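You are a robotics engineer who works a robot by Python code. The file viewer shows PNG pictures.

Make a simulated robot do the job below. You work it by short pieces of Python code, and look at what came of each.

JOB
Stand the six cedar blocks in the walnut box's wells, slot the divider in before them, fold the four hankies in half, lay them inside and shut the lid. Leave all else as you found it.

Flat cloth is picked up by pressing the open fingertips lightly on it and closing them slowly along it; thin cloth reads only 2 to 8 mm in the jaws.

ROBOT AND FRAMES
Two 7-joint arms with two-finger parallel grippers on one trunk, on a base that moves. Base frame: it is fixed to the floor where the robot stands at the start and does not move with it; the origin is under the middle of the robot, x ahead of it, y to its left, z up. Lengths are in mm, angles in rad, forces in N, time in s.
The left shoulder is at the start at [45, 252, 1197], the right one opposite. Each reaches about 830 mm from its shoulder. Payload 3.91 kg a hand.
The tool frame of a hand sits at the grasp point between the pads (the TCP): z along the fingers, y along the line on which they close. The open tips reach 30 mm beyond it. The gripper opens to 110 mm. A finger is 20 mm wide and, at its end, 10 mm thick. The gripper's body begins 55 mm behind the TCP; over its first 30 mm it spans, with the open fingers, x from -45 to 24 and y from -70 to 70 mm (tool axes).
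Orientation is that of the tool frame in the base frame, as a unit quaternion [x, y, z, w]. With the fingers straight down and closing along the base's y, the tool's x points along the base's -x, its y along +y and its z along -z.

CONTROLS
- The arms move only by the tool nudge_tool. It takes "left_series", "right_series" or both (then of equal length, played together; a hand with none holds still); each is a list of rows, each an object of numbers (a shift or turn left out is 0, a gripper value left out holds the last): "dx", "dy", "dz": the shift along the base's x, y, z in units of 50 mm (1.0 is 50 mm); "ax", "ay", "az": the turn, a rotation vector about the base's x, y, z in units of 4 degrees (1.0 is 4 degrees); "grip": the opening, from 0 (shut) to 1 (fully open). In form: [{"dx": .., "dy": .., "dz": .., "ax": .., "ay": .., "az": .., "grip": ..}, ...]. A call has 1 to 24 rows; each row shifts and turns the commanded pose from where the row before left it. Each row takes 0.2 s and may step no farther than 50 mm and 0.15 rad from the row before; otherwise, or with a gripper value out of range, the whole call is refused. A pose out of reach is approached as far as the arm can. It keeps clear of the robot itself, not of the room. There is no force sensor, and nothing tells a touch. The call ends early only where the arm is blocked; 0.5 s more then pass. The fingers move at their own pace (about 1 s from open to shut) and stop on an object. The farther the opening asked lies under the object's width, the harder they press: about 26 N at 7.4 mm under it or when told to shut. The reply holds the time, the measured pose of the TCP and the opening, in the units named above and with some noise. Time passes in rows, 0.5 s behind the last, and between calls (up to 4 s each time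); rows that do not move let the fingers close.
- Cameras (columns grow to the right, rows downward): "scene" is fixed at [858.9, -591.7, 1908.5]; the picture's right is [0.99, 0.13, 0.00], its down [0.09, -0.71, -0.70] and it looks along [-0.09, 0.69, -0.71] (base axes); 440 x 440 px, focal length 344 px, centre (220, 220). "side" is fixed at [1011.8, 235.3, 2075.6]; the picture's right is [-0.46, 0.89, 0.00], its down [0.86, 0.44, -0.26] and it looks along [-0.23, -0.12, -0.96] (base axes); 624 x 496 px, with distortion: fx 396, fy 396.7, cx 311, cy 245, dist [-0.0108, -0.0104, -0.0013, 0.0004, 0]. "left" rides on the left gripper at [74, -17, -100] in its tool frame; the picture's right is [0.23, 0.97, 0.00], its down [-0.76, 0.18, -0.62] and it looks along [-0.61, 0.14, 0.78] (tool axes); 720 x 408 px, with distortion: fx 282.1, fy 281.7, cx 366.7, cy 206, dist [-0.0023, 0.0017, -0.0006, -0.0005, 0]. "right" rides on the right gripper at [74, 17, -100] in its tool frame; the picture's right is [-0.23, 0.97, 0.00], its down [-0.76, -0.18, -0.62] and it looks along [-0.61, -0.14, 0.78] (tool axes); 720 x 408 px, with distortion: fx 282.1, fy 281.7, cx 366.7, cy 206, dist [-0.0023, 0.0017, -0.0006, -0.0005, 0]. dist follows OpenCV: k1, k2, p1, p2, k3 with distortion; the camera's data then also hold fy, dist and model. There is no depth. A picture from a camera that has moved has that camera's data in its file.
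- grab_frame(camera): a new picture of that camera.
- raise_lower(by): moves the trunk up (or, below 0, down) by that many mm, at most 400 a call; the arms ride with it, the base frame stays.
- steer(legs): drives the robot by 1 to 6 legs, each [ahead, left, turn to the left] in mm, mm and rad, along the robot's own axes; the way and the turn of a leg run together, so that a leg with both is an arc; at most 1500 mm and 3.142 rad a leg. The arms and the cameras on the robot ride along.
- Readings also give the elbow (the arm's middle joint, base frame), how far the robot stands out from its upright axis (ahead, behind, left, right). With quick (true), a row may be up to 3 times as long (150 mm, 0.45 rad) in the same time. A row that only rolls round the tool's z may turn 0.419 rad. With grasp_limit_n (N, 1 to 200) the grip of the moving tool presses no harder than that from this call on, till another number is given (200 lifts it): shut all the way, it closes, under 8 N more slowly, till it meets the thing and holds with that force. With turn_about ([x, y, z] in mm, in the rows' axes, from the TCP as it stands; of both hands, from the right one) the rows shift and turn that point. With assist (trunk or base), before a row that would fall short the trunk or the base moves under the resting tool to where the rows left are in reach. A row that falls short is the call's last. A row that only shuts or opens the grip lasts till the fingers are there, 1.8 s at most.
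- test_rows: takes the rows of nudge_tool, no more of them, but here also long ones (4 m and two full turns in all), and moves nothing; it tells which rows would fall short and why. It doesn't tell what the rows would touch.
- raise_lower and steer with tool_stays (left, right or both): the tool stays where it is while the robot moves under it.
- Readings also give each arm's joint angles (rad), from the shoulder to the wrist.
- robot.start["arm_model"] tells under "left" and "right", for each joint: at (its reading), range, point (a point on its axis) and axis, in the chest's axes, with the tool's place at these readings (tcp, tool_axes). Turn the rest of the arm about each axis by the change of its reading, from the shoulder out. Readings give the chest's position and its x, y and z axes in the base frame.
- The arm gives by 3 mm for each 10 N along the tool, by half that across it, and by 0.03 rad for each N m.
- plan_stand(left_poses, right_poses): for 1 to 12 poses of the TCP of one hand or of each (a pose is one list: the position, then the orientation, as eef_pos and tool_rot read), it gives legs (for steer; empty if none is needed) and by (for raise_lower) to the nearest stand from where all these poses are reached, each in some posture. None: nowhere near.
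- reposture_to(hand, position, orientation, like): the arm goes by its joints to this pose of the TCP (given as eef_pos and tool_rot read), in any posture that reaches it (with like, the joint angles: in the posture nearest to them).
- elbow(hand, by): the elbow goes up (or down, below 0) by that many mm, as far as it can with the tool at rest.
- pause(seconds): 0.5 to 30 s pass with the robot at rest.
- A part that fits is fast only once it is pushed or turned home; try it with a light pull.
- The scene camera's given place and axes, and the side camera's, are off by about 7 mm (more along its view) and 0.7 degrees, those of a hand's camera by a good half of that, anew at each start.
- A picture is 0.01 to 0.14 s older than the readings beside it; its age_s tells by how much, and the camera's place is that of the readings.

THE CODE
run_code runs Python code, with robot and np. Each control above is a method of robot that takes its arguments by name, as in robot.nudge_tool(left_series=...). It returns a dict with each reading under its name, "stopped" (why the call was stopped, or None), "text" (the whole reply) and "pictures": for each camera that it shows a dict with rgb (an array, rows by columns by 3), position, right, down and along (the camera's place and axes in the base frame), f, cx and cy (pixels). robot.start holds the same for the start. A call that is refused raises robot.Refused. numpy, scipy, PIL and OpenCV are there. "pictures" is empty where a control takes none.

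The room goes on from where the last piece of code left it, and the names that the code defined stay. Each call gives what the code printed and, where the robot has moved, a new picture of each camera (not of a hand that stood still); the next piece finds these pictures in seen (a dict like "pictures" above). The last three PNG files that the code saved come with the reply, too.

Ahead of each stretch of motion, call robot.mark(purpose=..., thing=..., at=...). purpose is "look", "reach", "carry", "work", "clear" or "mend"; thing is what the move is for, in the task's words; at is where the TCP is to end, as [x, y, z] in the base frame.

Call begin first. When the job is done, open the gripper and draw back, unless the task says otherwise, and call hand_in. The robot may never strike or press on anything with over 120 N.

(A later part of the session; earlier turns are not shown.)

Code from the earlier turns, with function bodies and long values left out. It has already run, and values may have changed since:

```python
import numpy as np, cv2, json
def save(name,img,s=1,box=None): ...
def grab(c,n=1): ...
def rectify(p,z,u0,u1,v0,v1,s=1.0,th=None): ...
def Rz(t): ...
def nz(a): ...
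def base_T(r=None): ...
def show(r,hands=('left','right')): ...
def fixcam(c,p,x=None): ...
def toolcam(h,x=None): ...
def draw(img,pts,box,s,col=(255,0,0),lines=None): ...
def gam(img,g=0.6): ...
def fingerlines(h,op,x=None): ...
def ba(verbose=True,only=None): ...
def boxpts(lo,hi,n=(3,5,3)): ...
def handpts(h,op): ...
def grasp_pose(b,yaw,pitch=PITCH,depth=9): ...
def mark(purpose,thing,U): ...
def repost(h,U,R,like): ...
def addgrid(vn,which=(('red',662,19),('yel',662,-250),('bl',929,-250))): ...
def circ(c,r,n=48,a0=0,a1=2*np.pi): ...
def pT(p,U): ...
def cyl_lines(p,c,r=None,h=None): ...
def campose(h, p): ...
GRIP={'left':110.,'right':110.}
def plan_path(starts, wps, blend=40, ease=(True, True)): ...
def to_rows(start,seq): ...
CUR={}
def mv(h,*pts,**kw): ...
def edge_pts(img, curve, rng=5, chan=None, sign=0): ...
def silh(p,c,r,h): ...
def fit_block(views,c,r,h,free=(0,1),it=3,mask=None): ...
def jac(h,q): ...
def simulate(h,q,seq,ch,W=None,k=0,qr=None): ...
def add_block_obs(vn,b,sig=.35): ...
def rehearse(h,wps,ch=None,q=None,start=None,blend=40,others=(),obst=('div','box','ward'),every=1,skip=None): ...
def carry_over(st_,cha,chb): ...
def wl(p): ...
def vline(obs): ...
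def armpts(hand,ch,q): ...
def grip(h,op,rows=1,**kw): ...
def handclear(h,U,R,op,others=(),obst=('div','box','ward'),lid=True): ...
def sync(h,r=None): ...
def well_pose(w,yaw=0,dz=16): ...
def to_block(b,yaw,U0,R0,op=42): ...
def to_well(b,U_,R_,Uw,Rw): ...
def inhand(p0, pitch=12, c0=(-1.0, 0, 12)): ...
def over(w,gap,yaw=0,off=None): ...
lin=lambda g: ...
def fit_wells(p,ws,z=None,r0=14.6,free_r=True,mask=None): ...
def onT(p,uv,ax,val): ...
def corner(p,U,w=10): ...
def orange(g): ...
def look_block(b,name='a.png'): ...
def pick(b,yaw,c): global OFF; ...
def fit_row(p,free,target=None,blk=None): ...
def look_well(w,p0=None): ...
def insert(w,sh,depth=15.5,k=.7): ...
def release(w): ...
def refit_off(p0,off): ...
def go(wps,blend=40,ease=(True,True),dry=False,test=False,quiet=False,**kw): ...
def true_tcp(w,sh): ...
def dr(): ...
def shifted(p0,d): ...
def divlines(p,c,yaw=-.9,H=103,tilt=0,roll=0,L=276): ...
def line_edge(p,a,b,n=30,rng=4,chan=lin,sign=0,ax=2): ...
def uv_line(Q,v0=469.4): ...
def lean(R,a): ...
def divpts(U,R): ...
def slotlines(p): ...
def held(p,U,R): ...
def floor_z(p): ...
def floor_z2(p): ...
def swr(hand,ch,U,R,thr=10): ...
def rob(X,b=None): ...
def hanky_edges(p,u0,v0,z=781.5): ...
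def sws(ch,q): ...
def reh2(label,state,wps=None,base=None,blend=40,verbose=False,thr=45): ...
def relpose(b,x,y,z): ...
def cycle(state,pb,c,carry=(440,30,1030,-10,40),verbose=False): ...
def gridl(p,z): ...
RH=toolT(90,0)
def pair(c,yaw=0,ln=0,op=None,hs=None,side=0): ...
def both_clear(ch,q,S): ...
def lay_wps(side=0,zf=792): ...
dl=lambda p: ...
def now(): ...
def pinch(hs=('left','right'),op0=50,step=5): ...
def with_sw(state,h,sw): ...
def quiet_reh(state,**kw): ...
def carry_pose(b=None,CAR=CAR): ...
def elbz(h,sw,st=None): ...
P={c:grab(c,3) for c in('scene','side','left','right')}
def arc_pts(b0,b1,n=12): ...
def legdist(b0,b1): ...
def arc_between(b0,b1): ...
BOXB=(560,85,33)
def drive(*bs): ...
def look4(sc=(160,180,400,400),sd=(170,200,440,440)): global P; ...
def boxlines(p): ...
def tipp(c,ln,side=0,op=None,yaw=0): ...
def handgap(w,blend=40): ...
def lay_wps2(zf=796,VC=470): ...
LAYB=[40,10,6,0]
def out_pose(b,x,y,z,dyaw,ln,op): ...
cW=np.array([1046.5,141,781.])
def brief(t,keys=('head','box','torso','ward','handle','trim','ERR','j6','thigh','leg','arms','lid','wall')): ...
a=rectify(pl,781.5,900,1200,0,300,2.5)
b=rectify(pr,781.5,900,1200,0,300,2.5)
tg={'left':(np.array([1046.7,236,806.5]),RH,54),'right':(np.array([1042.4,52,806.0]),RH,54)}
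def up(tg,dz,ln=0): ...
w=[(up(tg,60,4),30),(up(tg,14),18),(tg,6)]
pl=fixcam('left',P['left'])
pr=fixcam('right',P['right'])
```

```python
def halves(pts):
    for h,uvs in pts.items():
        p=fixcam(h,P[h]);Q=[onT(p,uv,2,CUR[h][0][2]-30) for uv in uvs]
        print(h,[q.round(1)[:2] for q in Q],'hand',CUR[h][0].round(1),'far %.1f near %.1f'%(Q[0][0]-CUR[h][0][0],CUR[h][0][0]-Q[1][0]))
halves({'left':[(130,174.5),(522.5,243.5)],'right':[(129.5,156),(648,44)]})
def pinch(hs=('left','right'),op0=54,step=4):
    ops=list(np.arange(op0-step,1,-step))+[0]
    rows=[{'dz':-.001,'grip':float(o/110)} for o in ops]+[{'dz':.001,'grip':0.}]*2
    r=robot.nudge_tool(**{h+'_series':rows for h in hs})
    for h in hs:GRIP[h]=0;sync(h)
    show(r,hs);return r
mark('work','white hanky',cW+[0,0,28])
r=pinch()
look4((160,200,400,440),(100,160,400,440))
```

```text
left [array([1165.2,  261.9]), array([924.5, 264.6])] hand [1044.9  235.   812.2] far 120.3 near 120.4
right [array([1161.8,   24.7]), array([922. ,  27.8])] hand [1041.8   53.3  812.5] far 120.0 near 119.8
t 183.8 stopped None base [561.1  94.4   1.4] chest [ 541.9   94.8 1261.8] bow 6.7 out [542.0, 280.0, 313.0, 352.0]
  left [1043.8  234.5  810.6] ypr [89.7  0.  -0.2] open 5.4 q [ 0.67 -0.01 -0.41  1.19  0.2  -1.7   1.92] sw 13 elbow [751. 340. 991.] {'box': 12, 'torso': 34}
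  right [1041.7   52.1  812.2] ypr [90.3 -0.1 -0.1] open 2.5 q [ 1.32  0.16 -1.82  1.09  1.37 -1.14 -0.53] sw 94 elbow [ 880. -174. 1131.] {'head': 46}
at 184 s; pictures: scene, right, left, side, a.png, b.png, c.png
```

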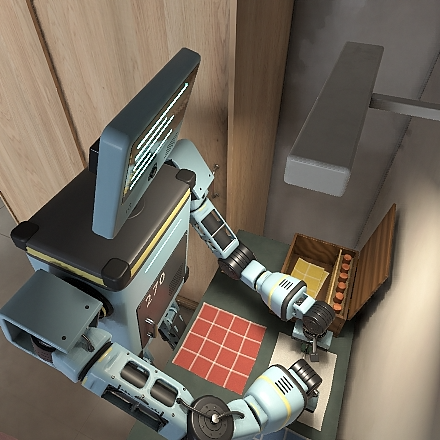

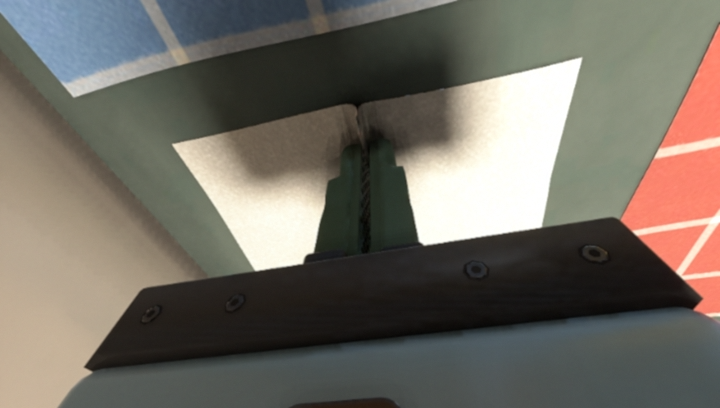

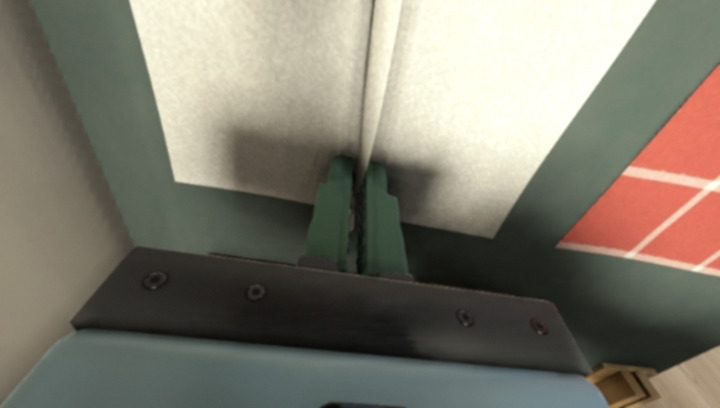

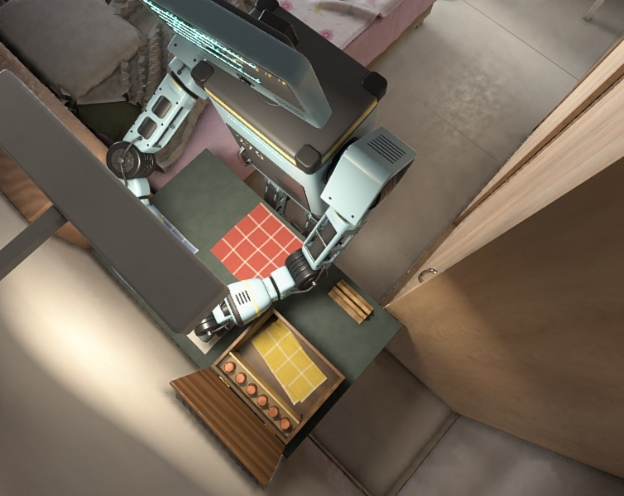

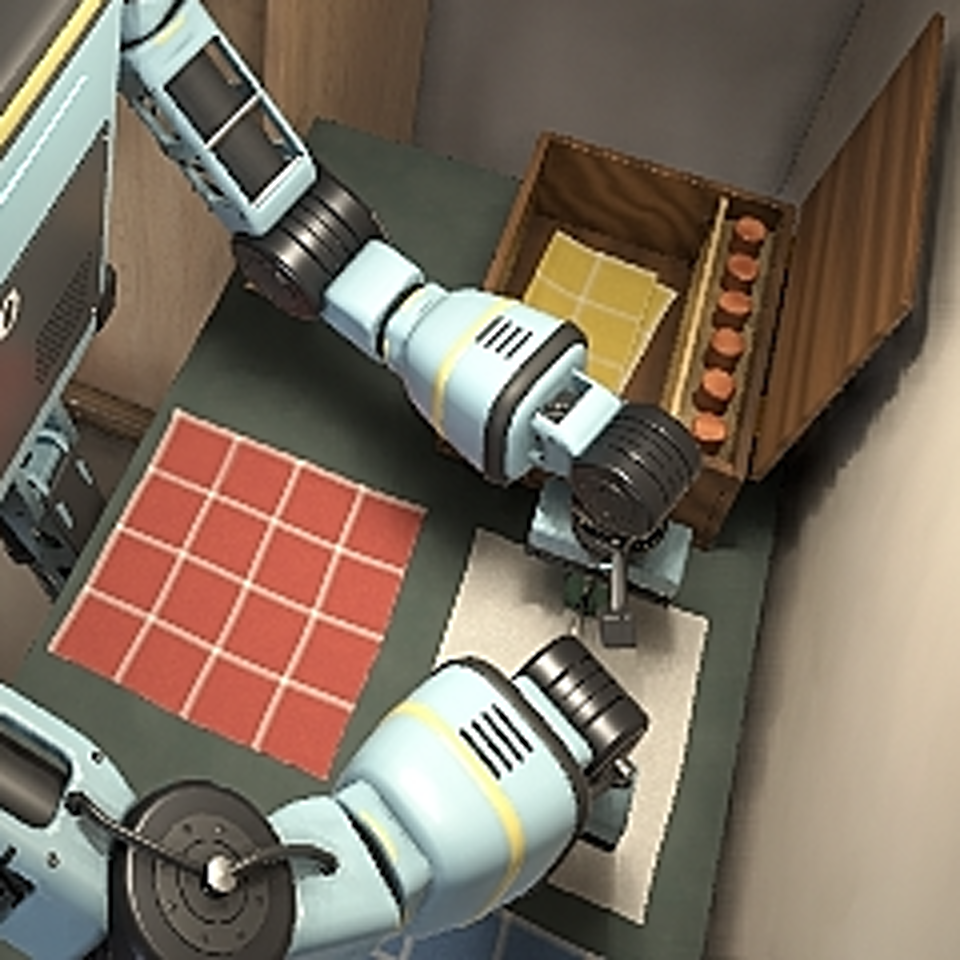

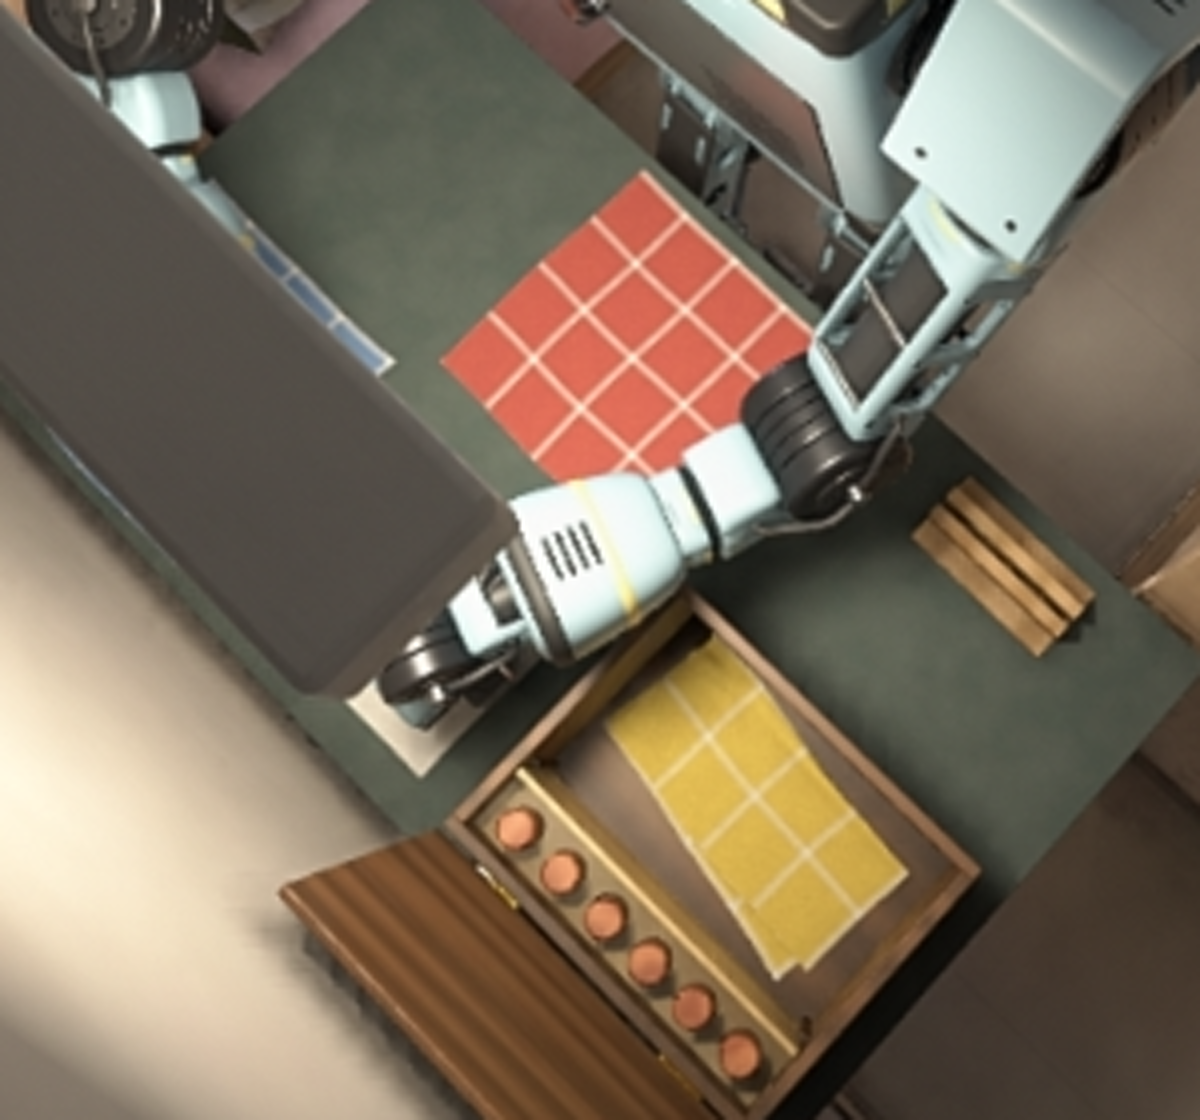

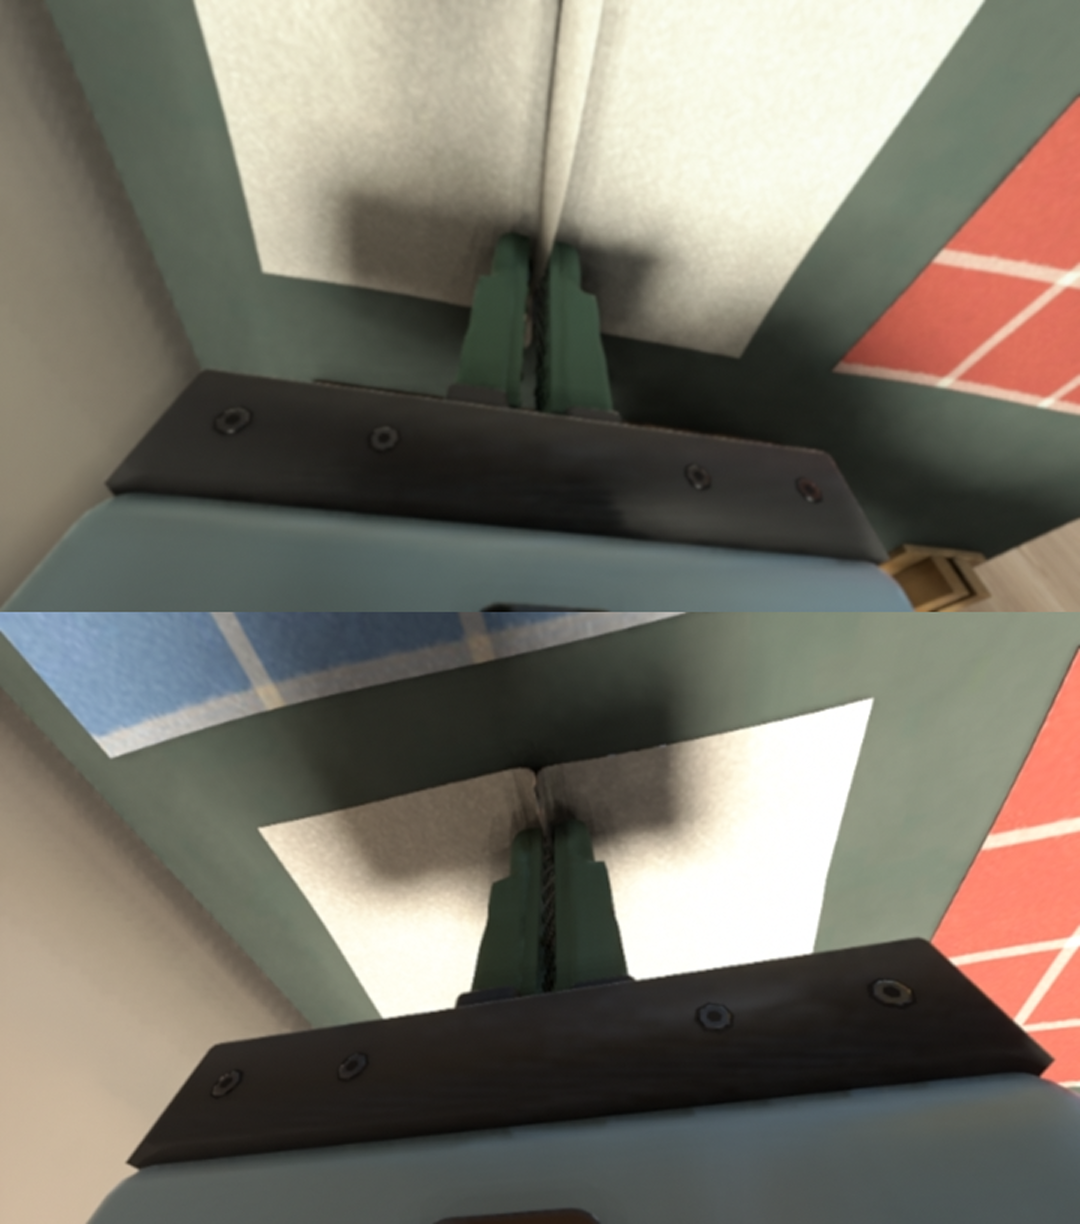

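```python
halves({'left':[(174.5,181),(493,238)],'right':[(172,144),(582,58)]})
mid=(CUR['left'][0]+CUR['right'][0])/2-[0,0,30];print(mid,np.linalg.norm(CUR['left'][0]-CUR['right'][0]))
HS=89.5
CARW=(480,80,1046,-9,35)
w=[(pair(mid+[0,0,42],-.7,8,0),16),(pair(mid+[-3,0,140],-2,22,0),24),(carry_pose(base_T(),CARW),34)]
s4=reh2('lift',now(),wps=w,verbose=True)
s5=reh2('drive',s4,base=BOXB);s6=reh2('lay',s5,wps=lay_wps2(),blend=LAYB)
```

```text
left [array([1143.4,  260.7]), array([947.5, 264.1])] hand [1045.6  234.5  812. ] far 97.8 near 98.1
right [array([1135.5,   23.3]), array([946. ,  25.8])] hand [1041.1   52.3  812.3] far 94.4 near 95.1
[1043.35  143.4   782.12] 182.31135850125298
      [1045.  234.  819.] {'l': 13, 'r': 94} {'l.box': 15, 'l.torso': 35, 'l.motor-rside': 37, 'r.head': 40}
      [1043.  234.  834.] {'l': 13, 'r': 95} {'l.box': 20, 'l.torso': 37, 'l.motor-rside': 38, 'r.head': 33}
      [1041.  233.  851.] {'l': 13, 'r': 96} {'l.box': 26, 'l.torso': 39, 'l.motor-rside': 38, 'r.head': 30}
      [1039.  233.  871.] {'l': 13, 'r': 96} {'l.box': 34, 'l.torso': 41, 'l.motor-rside': 41, 'r.head': 29}
      [1037.  233.  892.] {'l': 13, 'r': 97} {'l.box': 43, 'l.torso': 43, 'r.head': 32}
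      [1035.  233.  915.] {'l': 14, 'r': 97} {'r.head': 37}
      [1034.  235.  939.] {'l': 14, 'r': 97} {'l.j6': 43}
      [1033.  240.  967.] {'l': 15, 'r': 98} {'l.j6': 37}
      [1033.  250.  996.] {'l': 16, 'r': 98} {'l.j6': 31}
      [1033.  261. 1026.] {'l': 16, 'r': 98} {'l.j6': 25}
      [1034.  272. 1056.] {'l': 17, 'r': 99} {'l.j6': 19}
      [1034.  277. 1071.] {'l': 17, 'r': 99} {'l.j6': 16}
  lift     n12 {'l': 17, 'r': 99} mid [1022.  188. 1071.] {'l.box': 15, 'l.torso': 35, 'l.j6': 16, 'l.motor-rside': 37, 'r.head': 29}
  drive    n0 {'l': 17, 'r': 99} mid [ 903.  404. 1069.] {'l.j6': 16, 'thigh': 29}
  lay      n19 {'l': 23, 'r': 85} mid [968. 470. 869.] {'l.handle': 36, 'l.trim': 35, 'l.j6': 22, 'r.torso': 35, 'r.fing-rside': 41, 'arms': 44, 'l.fing-lside': 38, 'r.fing-divider': 19, 'l.fing-divider': 19, 'l.motor-lside': 30, 'r.rail-front': 14, 'l.rail-front': 14}
at 184 s; pictures: none, as the robot has not moved
```

```python
CARW=(480,80,1040,-9,37)
w=[(pair(mid+[0,0,42],-.7,8,0),16),(pair(mid+[-3,0,140],-2,23,0),24),(carry_pose(base_T(),CARW),34)]
r=go(w)
def held(r):return min(r['left_opening'],r['right_opening'])>.9
if held(r):
    s5,t=quiet_reh(now(),base=BOXB);print(t)
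    mark('carry','white hanky',[970,470,869])
    r=drive(BOXB)
look4()
```

```text
t 187.4 stopped None base [561.1  94.4   1.4] chest [ 544.4   94.8 1263. ] bow 6.8 out [502.0, 280.0, 365.0, 352.0]
  left [1030.8  277.7 1058. ] ypr [ 82.4  -0.3 -37. ] open 1.8 q [ 0.61  0.18 -0.33  2.12  0.22 -1.87  1.88] sw 18 elbow [738. 403. 982.] {}
  right [1008.5   96.5 1057. ] ypr [ 81.8  -0.2 -36.6] open 2.5 q [ 1.76  0.2  -1.8   1.87  0.96 -1.54  0.34] sw 101 elbow [ 904. -188. 1277.] {}
   err left [-2.42  0.75 -5.51] [-0.15  0.07  0.26] rows 12
   err right [-0.76 -0.46 -7.21] [-0.09  0.36 -0.21] rows 12
n0 {'l': 17, 'r': 100} mid [ 899.  401. 1055.] {'l.j6': 33, 'r.ERR': -2, 'thigh': 29}
t 189.4 stopped None base [561.1  86.3  33.5] chest [ 545.3   75.5 1261.9] bow 6.8 out [502.0, 280.0, 365.0, 352.0]
  left [ 860.8  489.3 1058.6] ypr [114.4  -0.2 -37.1] open 1.8 q [ 0.61  0.18 -0.33  2.12  0.22 -1.87  1.88] sw 18 elbow [546. 439. 985.] {}
  right [ 939.2  324.8 1057.5] ypr [113.8   0.  -36.9] open 2.5 q [ 1.76  0.2  -1.8   1.88  0.96 -1.54  0.35] sw 101 elbow [ 999.   29. 1276.] {}
at 190 s; pictures: scene, right, left, side, a.png, b.png, c.png
```

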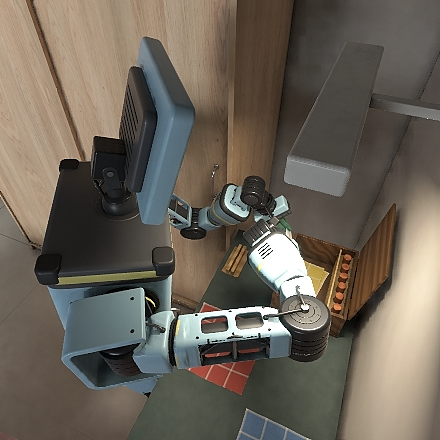

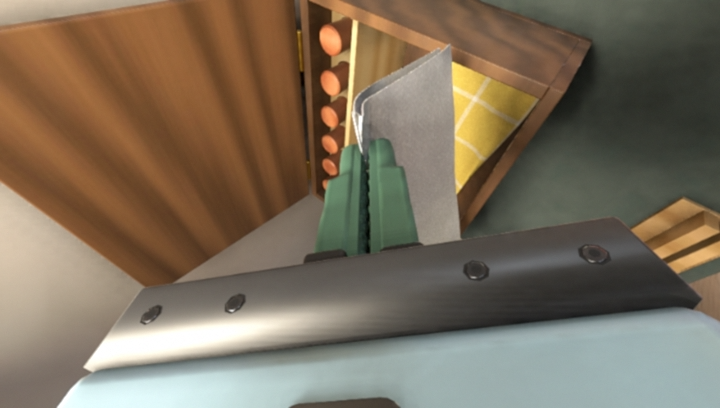

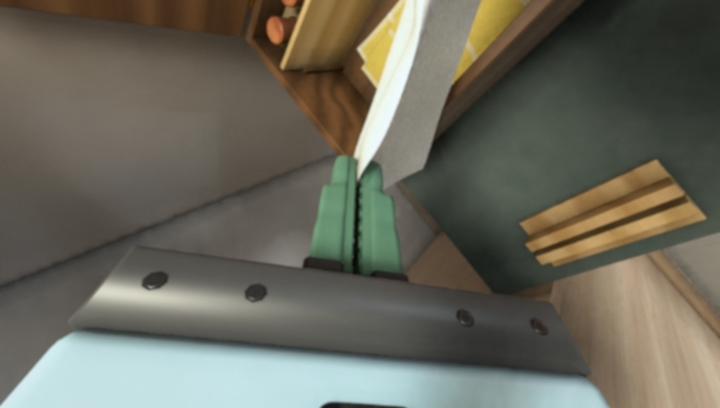

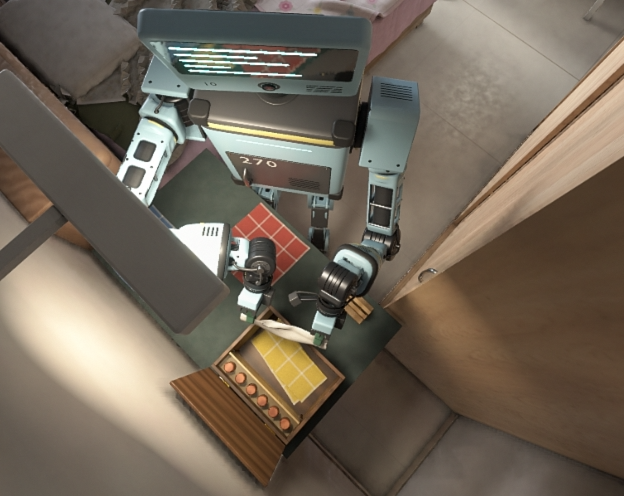

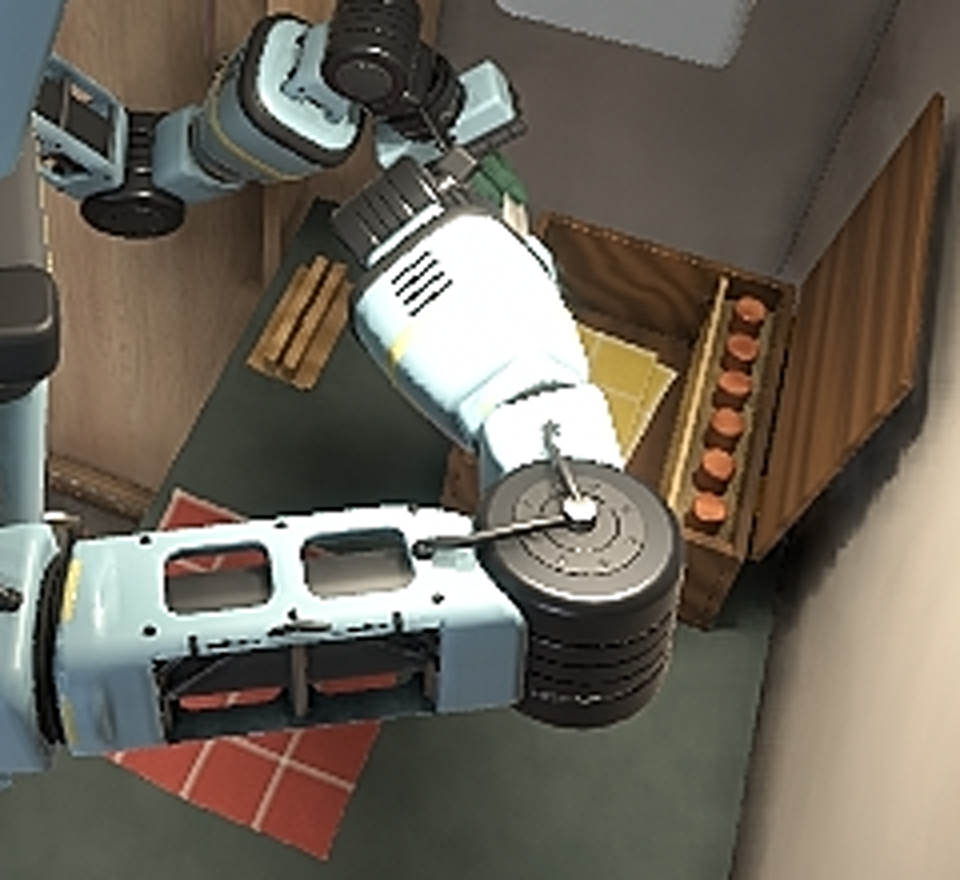

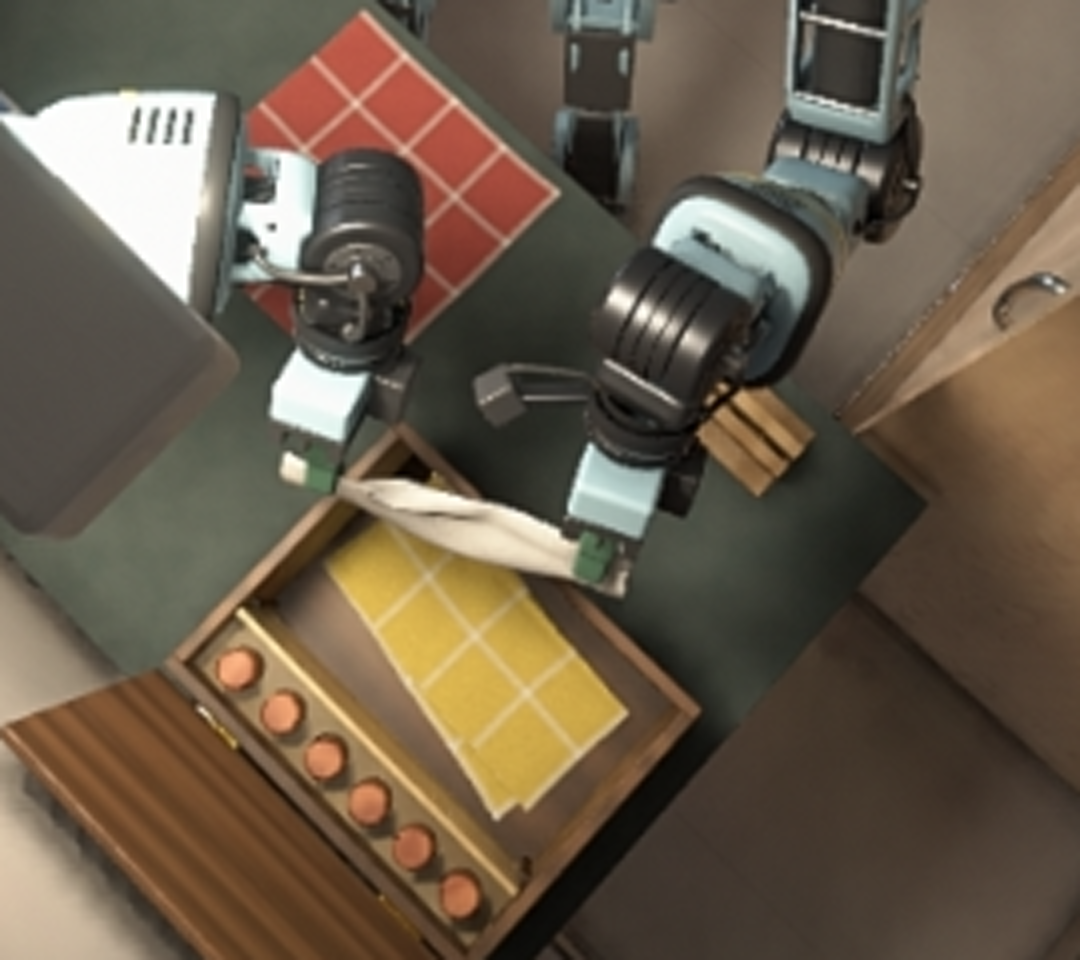

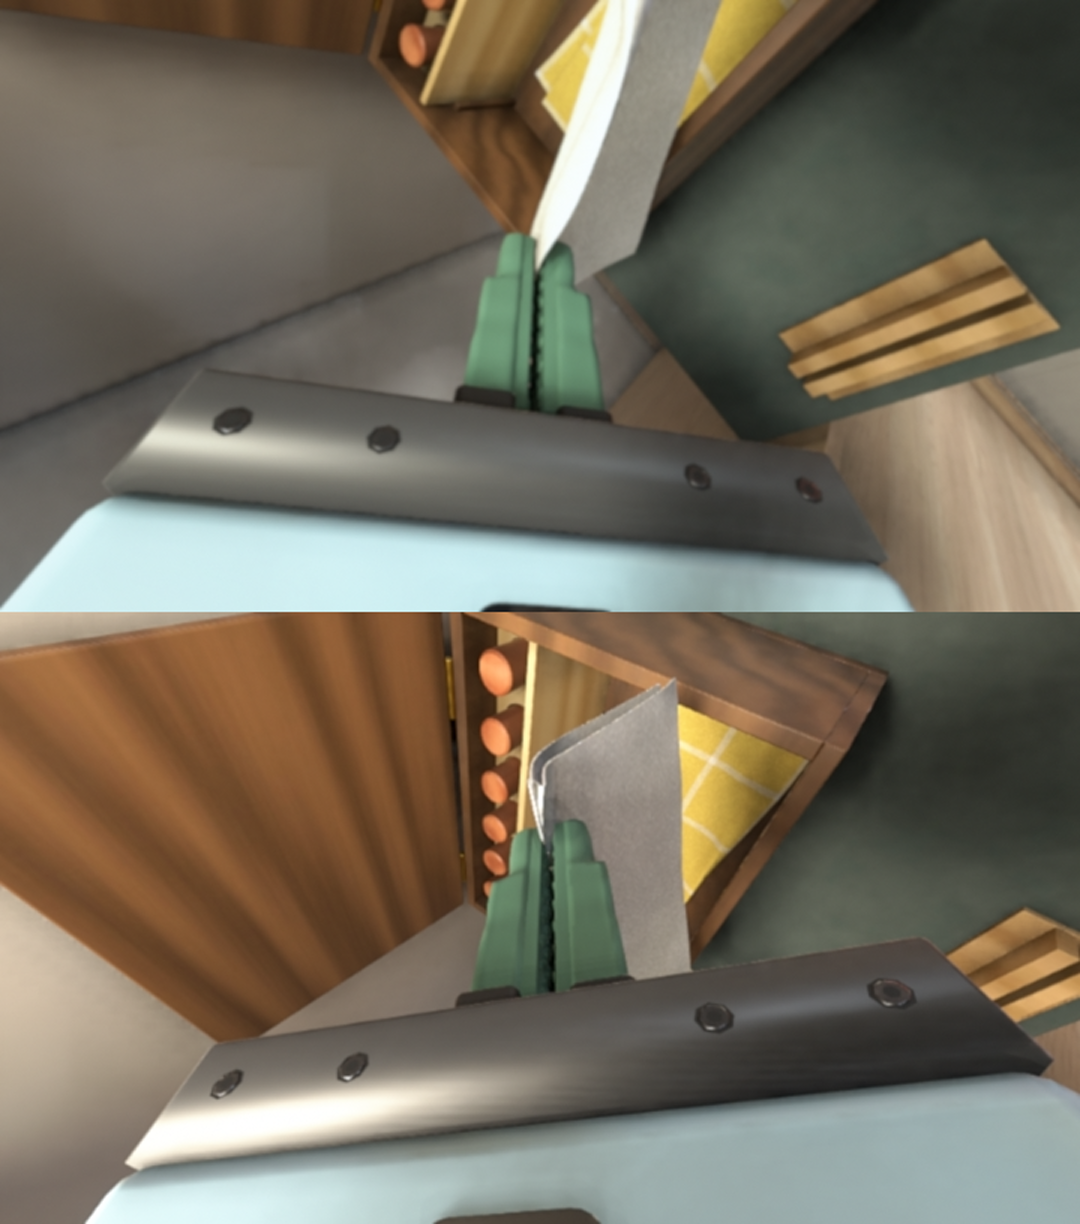

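```python
for h,uv in(('left',(424,168)),('right',(450,45))):
    p=fixcam(h,P[h]);U,R,_=CUR[h];tip=U+R@[0,0,30]
    print(h,[(Rz(-np.radians(24.2))@(onT(p,uv,2,z)-tip)).round(0) for z in(920,930,940)])
HS=90
def lay_wps3(zf=795,L=101,VC=469,ue=1043):
    return [(pair([1028,VC,1036],0,26),32),(pair([ue,VC,zf+L+24],0,20),24),(pair([ue-2,VC,zf+L+2],0,18),12),(pair([ue-(L-50+9),VC,zf+50],0,6),14),(pair([ue-(L-34+10),VC,max(zf+34,830)],0,1),9)]
LAYB=[40,10,8,10,0]
w=lay_wps3()
s6=reh2('lay',now(),wps=w,blend=LAYB,verbose=True);go(w,blend=LAYB,test=True)
```

```text
left [array([   0.,   38., -116.]), array([  -3.,   33., -106.]), array([ -6.,  27., -96.])]
right [array([   6.,  -23., -113.]), array([   2.,  -25., -103.]), array([ -3., -28., -93.])]
      [ 877.  496. 1060.] {'l': 18, 'r': 100} {'l.j6': 35}
      [ 905.  509. 1061.] {'l': 18, 'r': 99} {'l.handle': 39, 'l.trim': 43}
      [ 934.  522. 1061.] {'l': 18, 'r': 98} {'l.handle': 32, 'l.trim': 42}
      [ 963.  535. 1062.] {'l': 19, 'r': 98} {'l.handle': 32, 'l.trim': 38}
      [ 991.  548. 1061.] {'l': 19, 'r': 97} {'l.handle': 39, 'l.trim': 34}
      [1013.  557. 1046.] {'l': 20, 'r': 96} {'l.trim': 37}
      [1021.  559. 1024.] {'l': 20, 'r': 95} {'l.trim': 42}
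      [1025.  559. 1000.] {'l': 20, 'r': 95} {}
      [1028.  559.  977.] {'l': 20, 'r': 94} {}
      [1032.  559.  954.] {'l': 20, 'r': 94} {'l.fing-divider': 31, 'r.fing-divider': 31}
      [1032.  559.  938.] {'l': 21, 'r': 93} {'l.fing-divider': 18, 'r.fing-divider': 18}
      [1030.  559.  926.] {'l': 21, 'r': 93} {'l.fing-divider': 16, 'r.fing-divider': 16}
      [1021.  559.  916.] {'l': 21, 'r': 92} {'l.fing-divider': 26, 'r.fing-divider': 26}
      [1011.  559.  906.] {'l': 22, 'r': 91} {'l.fing-divider': 37, 'r.fing-divider': 37}
      [1001.  559.  896.] {'l': 22, 'r': 90} {'l.fing-lside': 39, 'r.torso': 44, 'r.fing-rside': 40}
      [992. 559. 887.] {'l': 23, 'r': 88} {'l.motor-lside': 31, 'r.torso': 42, 'r.rail-rside': 36}
      [982. 559. 877.] {'l': 23, 'r': 87} {'l.motor-lside': 23, 'r.torso': 41, 'r.rail-front': 26}
      [975. 559. 870.] {'l': 24, 'r': 86} {'l.motor-lside': 16, 'r.torso': 39, 'r.rail-front': 19}
      [969. 559. 863.] {'l': 24, 'r': 85} {'l.motor-lside': 11, 'r.torso': 38, 'r.rail-front': 13, 'arms': 44}
      [965. 559. 860.] {'l': 24, 'r': 85} {'l.motor-lside': 8, 'r.torso': 37, 'r.rail-front': 10, 'arms': 44}
  lay      n20 {'l': 24, 'r': 85} mid [965. 469. 860.] {'l.handle': 32, 'l.trim': 34, 'l.j6': 35, 'r.torso': 37, 'r.fing-rside': 40, 'arms': 44, 'l.fing-lside': 39, 'l.fing-divider': 16, 'r.fing-divider': 16, 'l.motor-lside': 8, 'r.rail-rside': 36, 'r.rail-front': 10}
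20 rows: every row is in reach
at 190 s; pictures: scene, side
```

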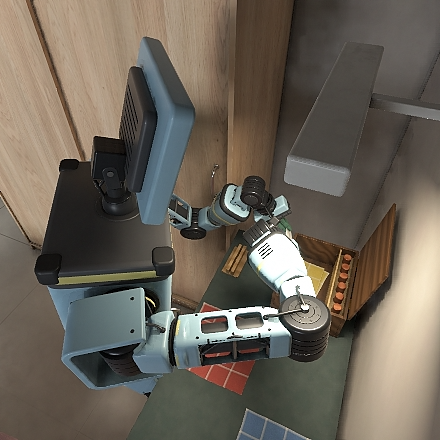

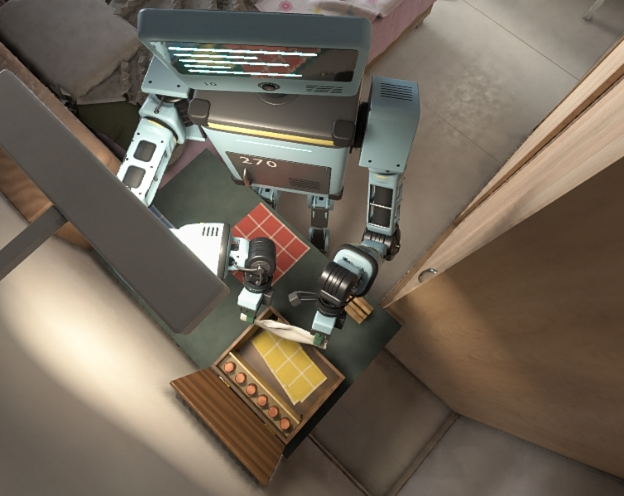

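```python
r=go(w[:2],blend=40)
if held(r):
    P0={h:grab(h,2) for h in('left','right')}
    r=go(w[2:],blend=[8,10,0])
look4()
save('a.png',np.vstack([P0['left']['rgb'],P0['right']['rgb']]),1.2)
```

```text
t 192.5 stopped None base [561.1  86.3  33.5] chest [ 545.6   75.5 1261.7] bow 6.9 out [695.0, 280.0, 313.0, 310.0]
  left [1029.9  559.5  947.4] ypr [ 90.3   0.2 -20.2] open 1.8 q [ 1.13  0.   -0.39  0.76  0.44 -1.39  1.25] sw 19 elbow [ 671.  451. 1107.] {}
  right [1036.2  378.5  947.6] ypr [ 89.9   0.1 -20.2] open 2.5 q [ 1.52  0.01 -1.73  1.04  1.14 -1.38  0.14] sw 93 elbow [ 961.   79. 1195.] {'torso': 49}
   err left [-0.36  0.99  1.05] [ 0.14 -0.14  0.25] rows 11
   err right [ 2.33  0.53 -1.25] [ 0.27 -0.17 -0.08] rows 11
t 195.3 stopped None base [561.1  86.3  33.5] chest [ 545.3   75.3 1261.9] bow 6.8 out [658.0, 280.0, 313.0, 310.0]
  left [965.1 558.4 857.8] ypr [89.9 -0.4 -1.1] open 1.8 q [ 1.14 -0.02 -0.45  0.48  0.38 -1.45  1.21] sw 22 elbow [ 682.  442. 1107.] {'torso': 45}
  right [967.7 378.6 861.3] ypr [89.9 -0.5 -0.8] open 2.5 q [ 1.33 -0.05 -1.65  0.88  1.31 -1.3  -0.  ] sw 85 elbow [ 936.   85. 1140.] {'torso': 37}
   err left [-0.1  -0.24 -1.63] [-0.37  0.09 -0.29] rows 11
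   err right [ 0.4  -0.11  0.49] [-0.18  0.29 -0.04] rows 11
at 195 s; pictures: scene, right, left, side, b.png, c.png, a.png
```

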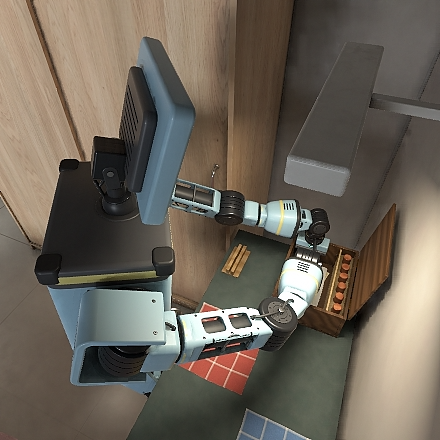

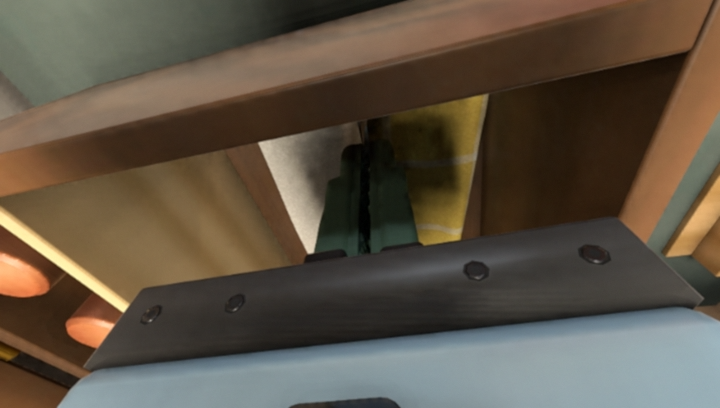

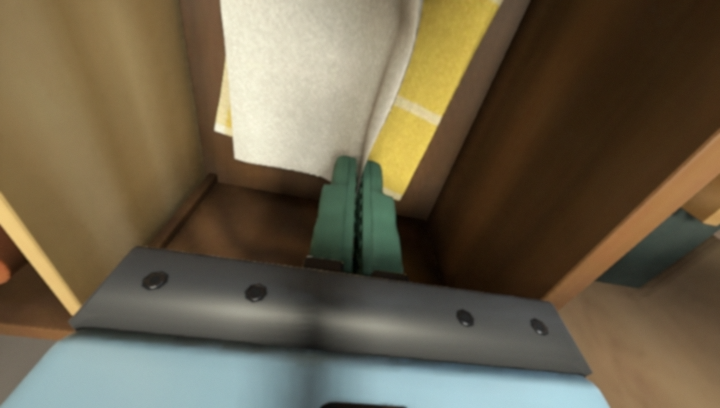

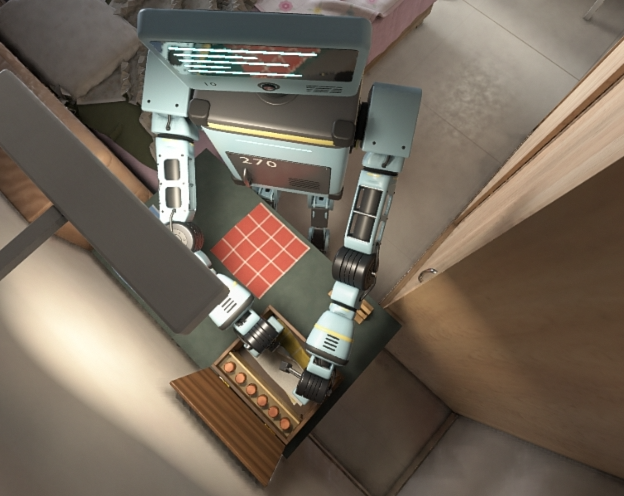

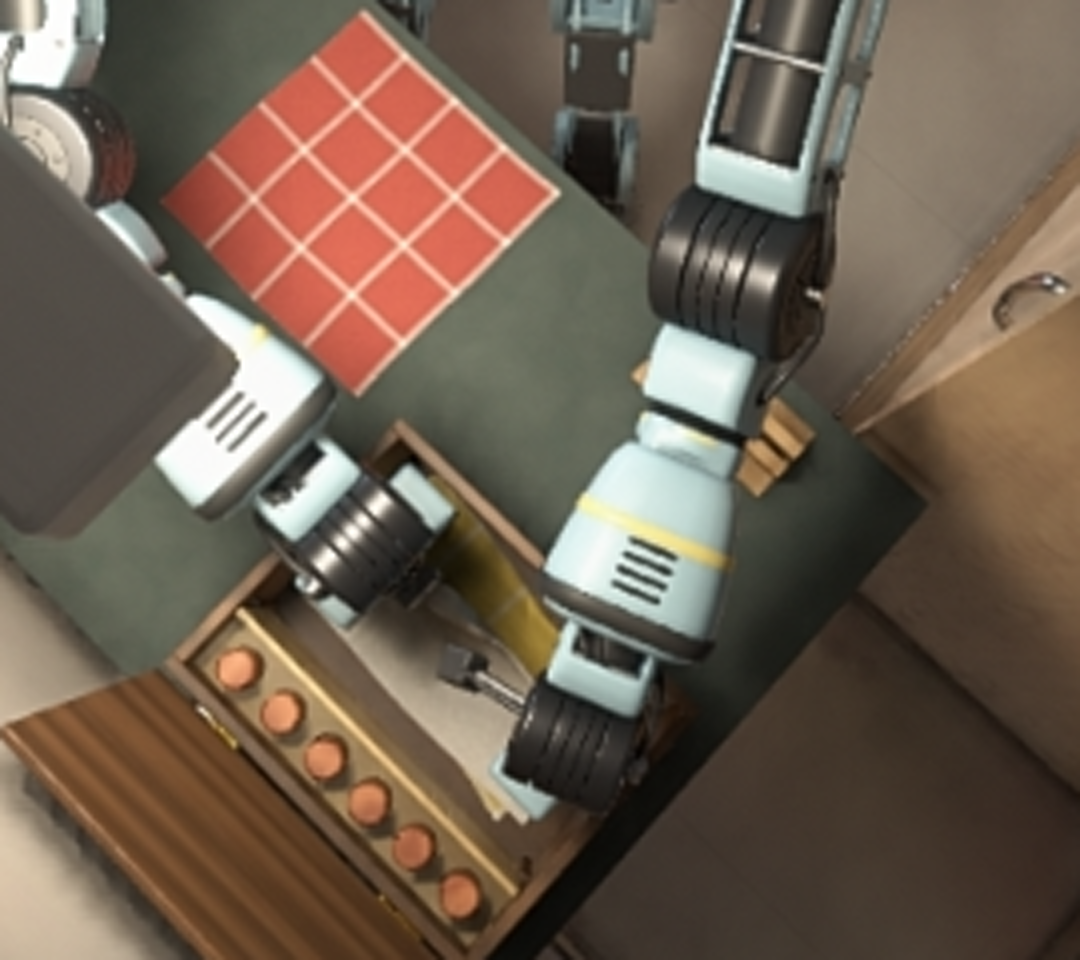

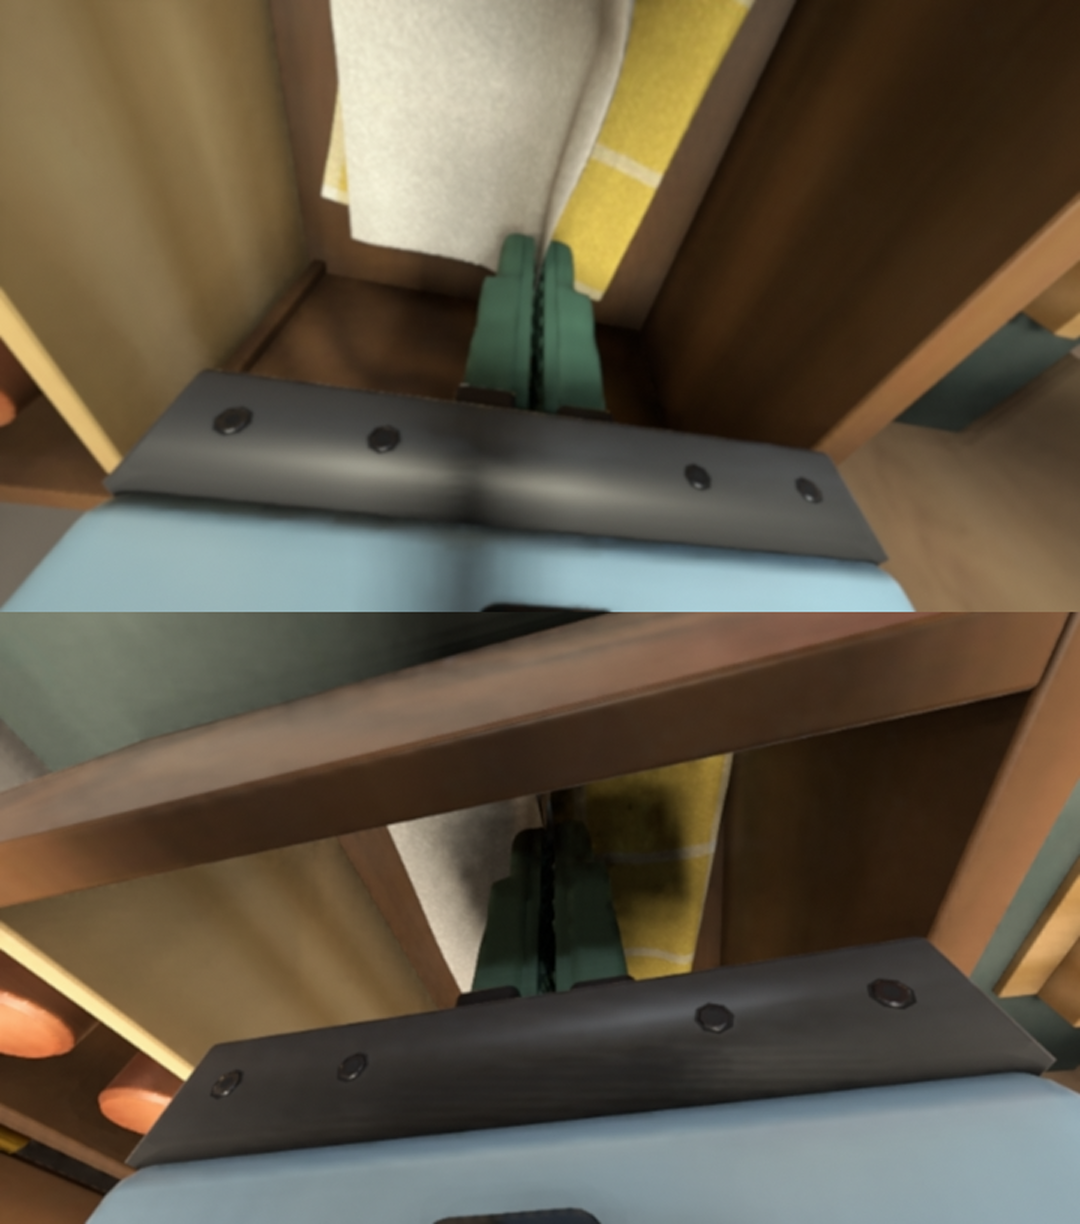

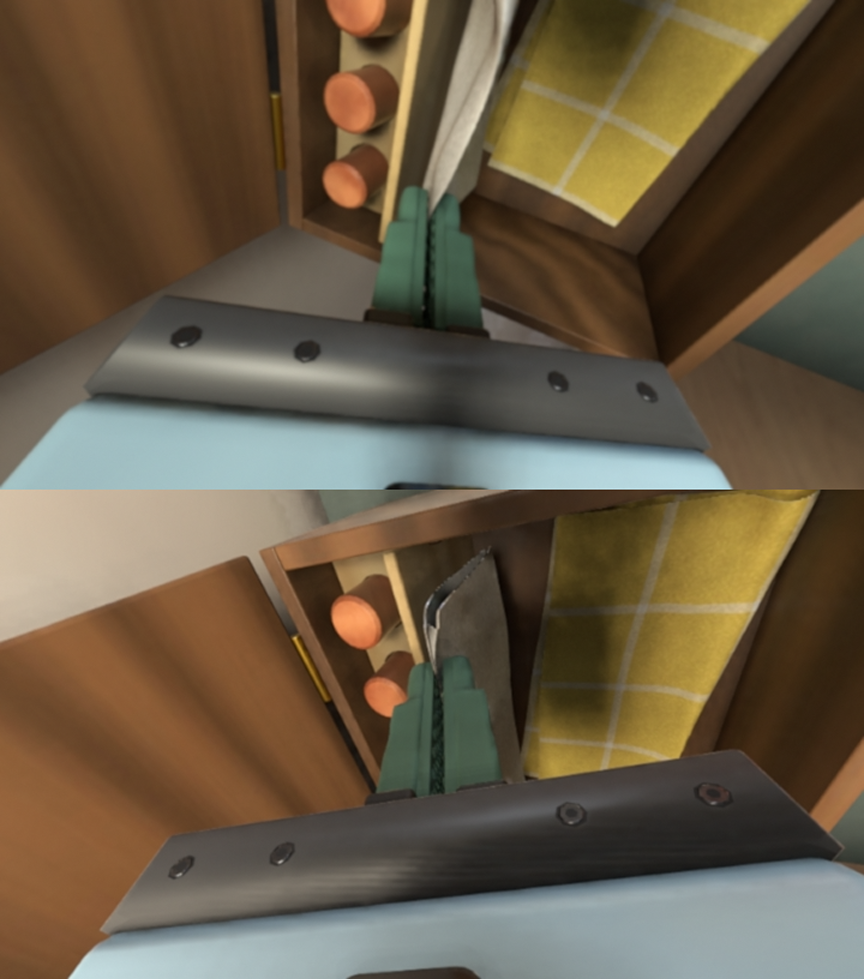

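```python
mark('clear','white hanky',[975,469,950])
r=grip(['left','right'],30)
look4()
pl=fixcam('left',P['left']);pr=fixcam('right',P['right'])
a=rectify(pl,797,880,1140,300,640,2.5);b=rectify(pr,797,880,1140,300,640,2.5);save('a.png',gam(np.hstack([a,b]),.7))
```

```text
grip [('left', 30.0, array([965.2, 558.9, 858.2])), ('right', 30.4, array([965.7, 379. , 860.5]))] None 195.8
at 196 s; pictures: scene, right, left, side, b.png, c.png, a.png
```

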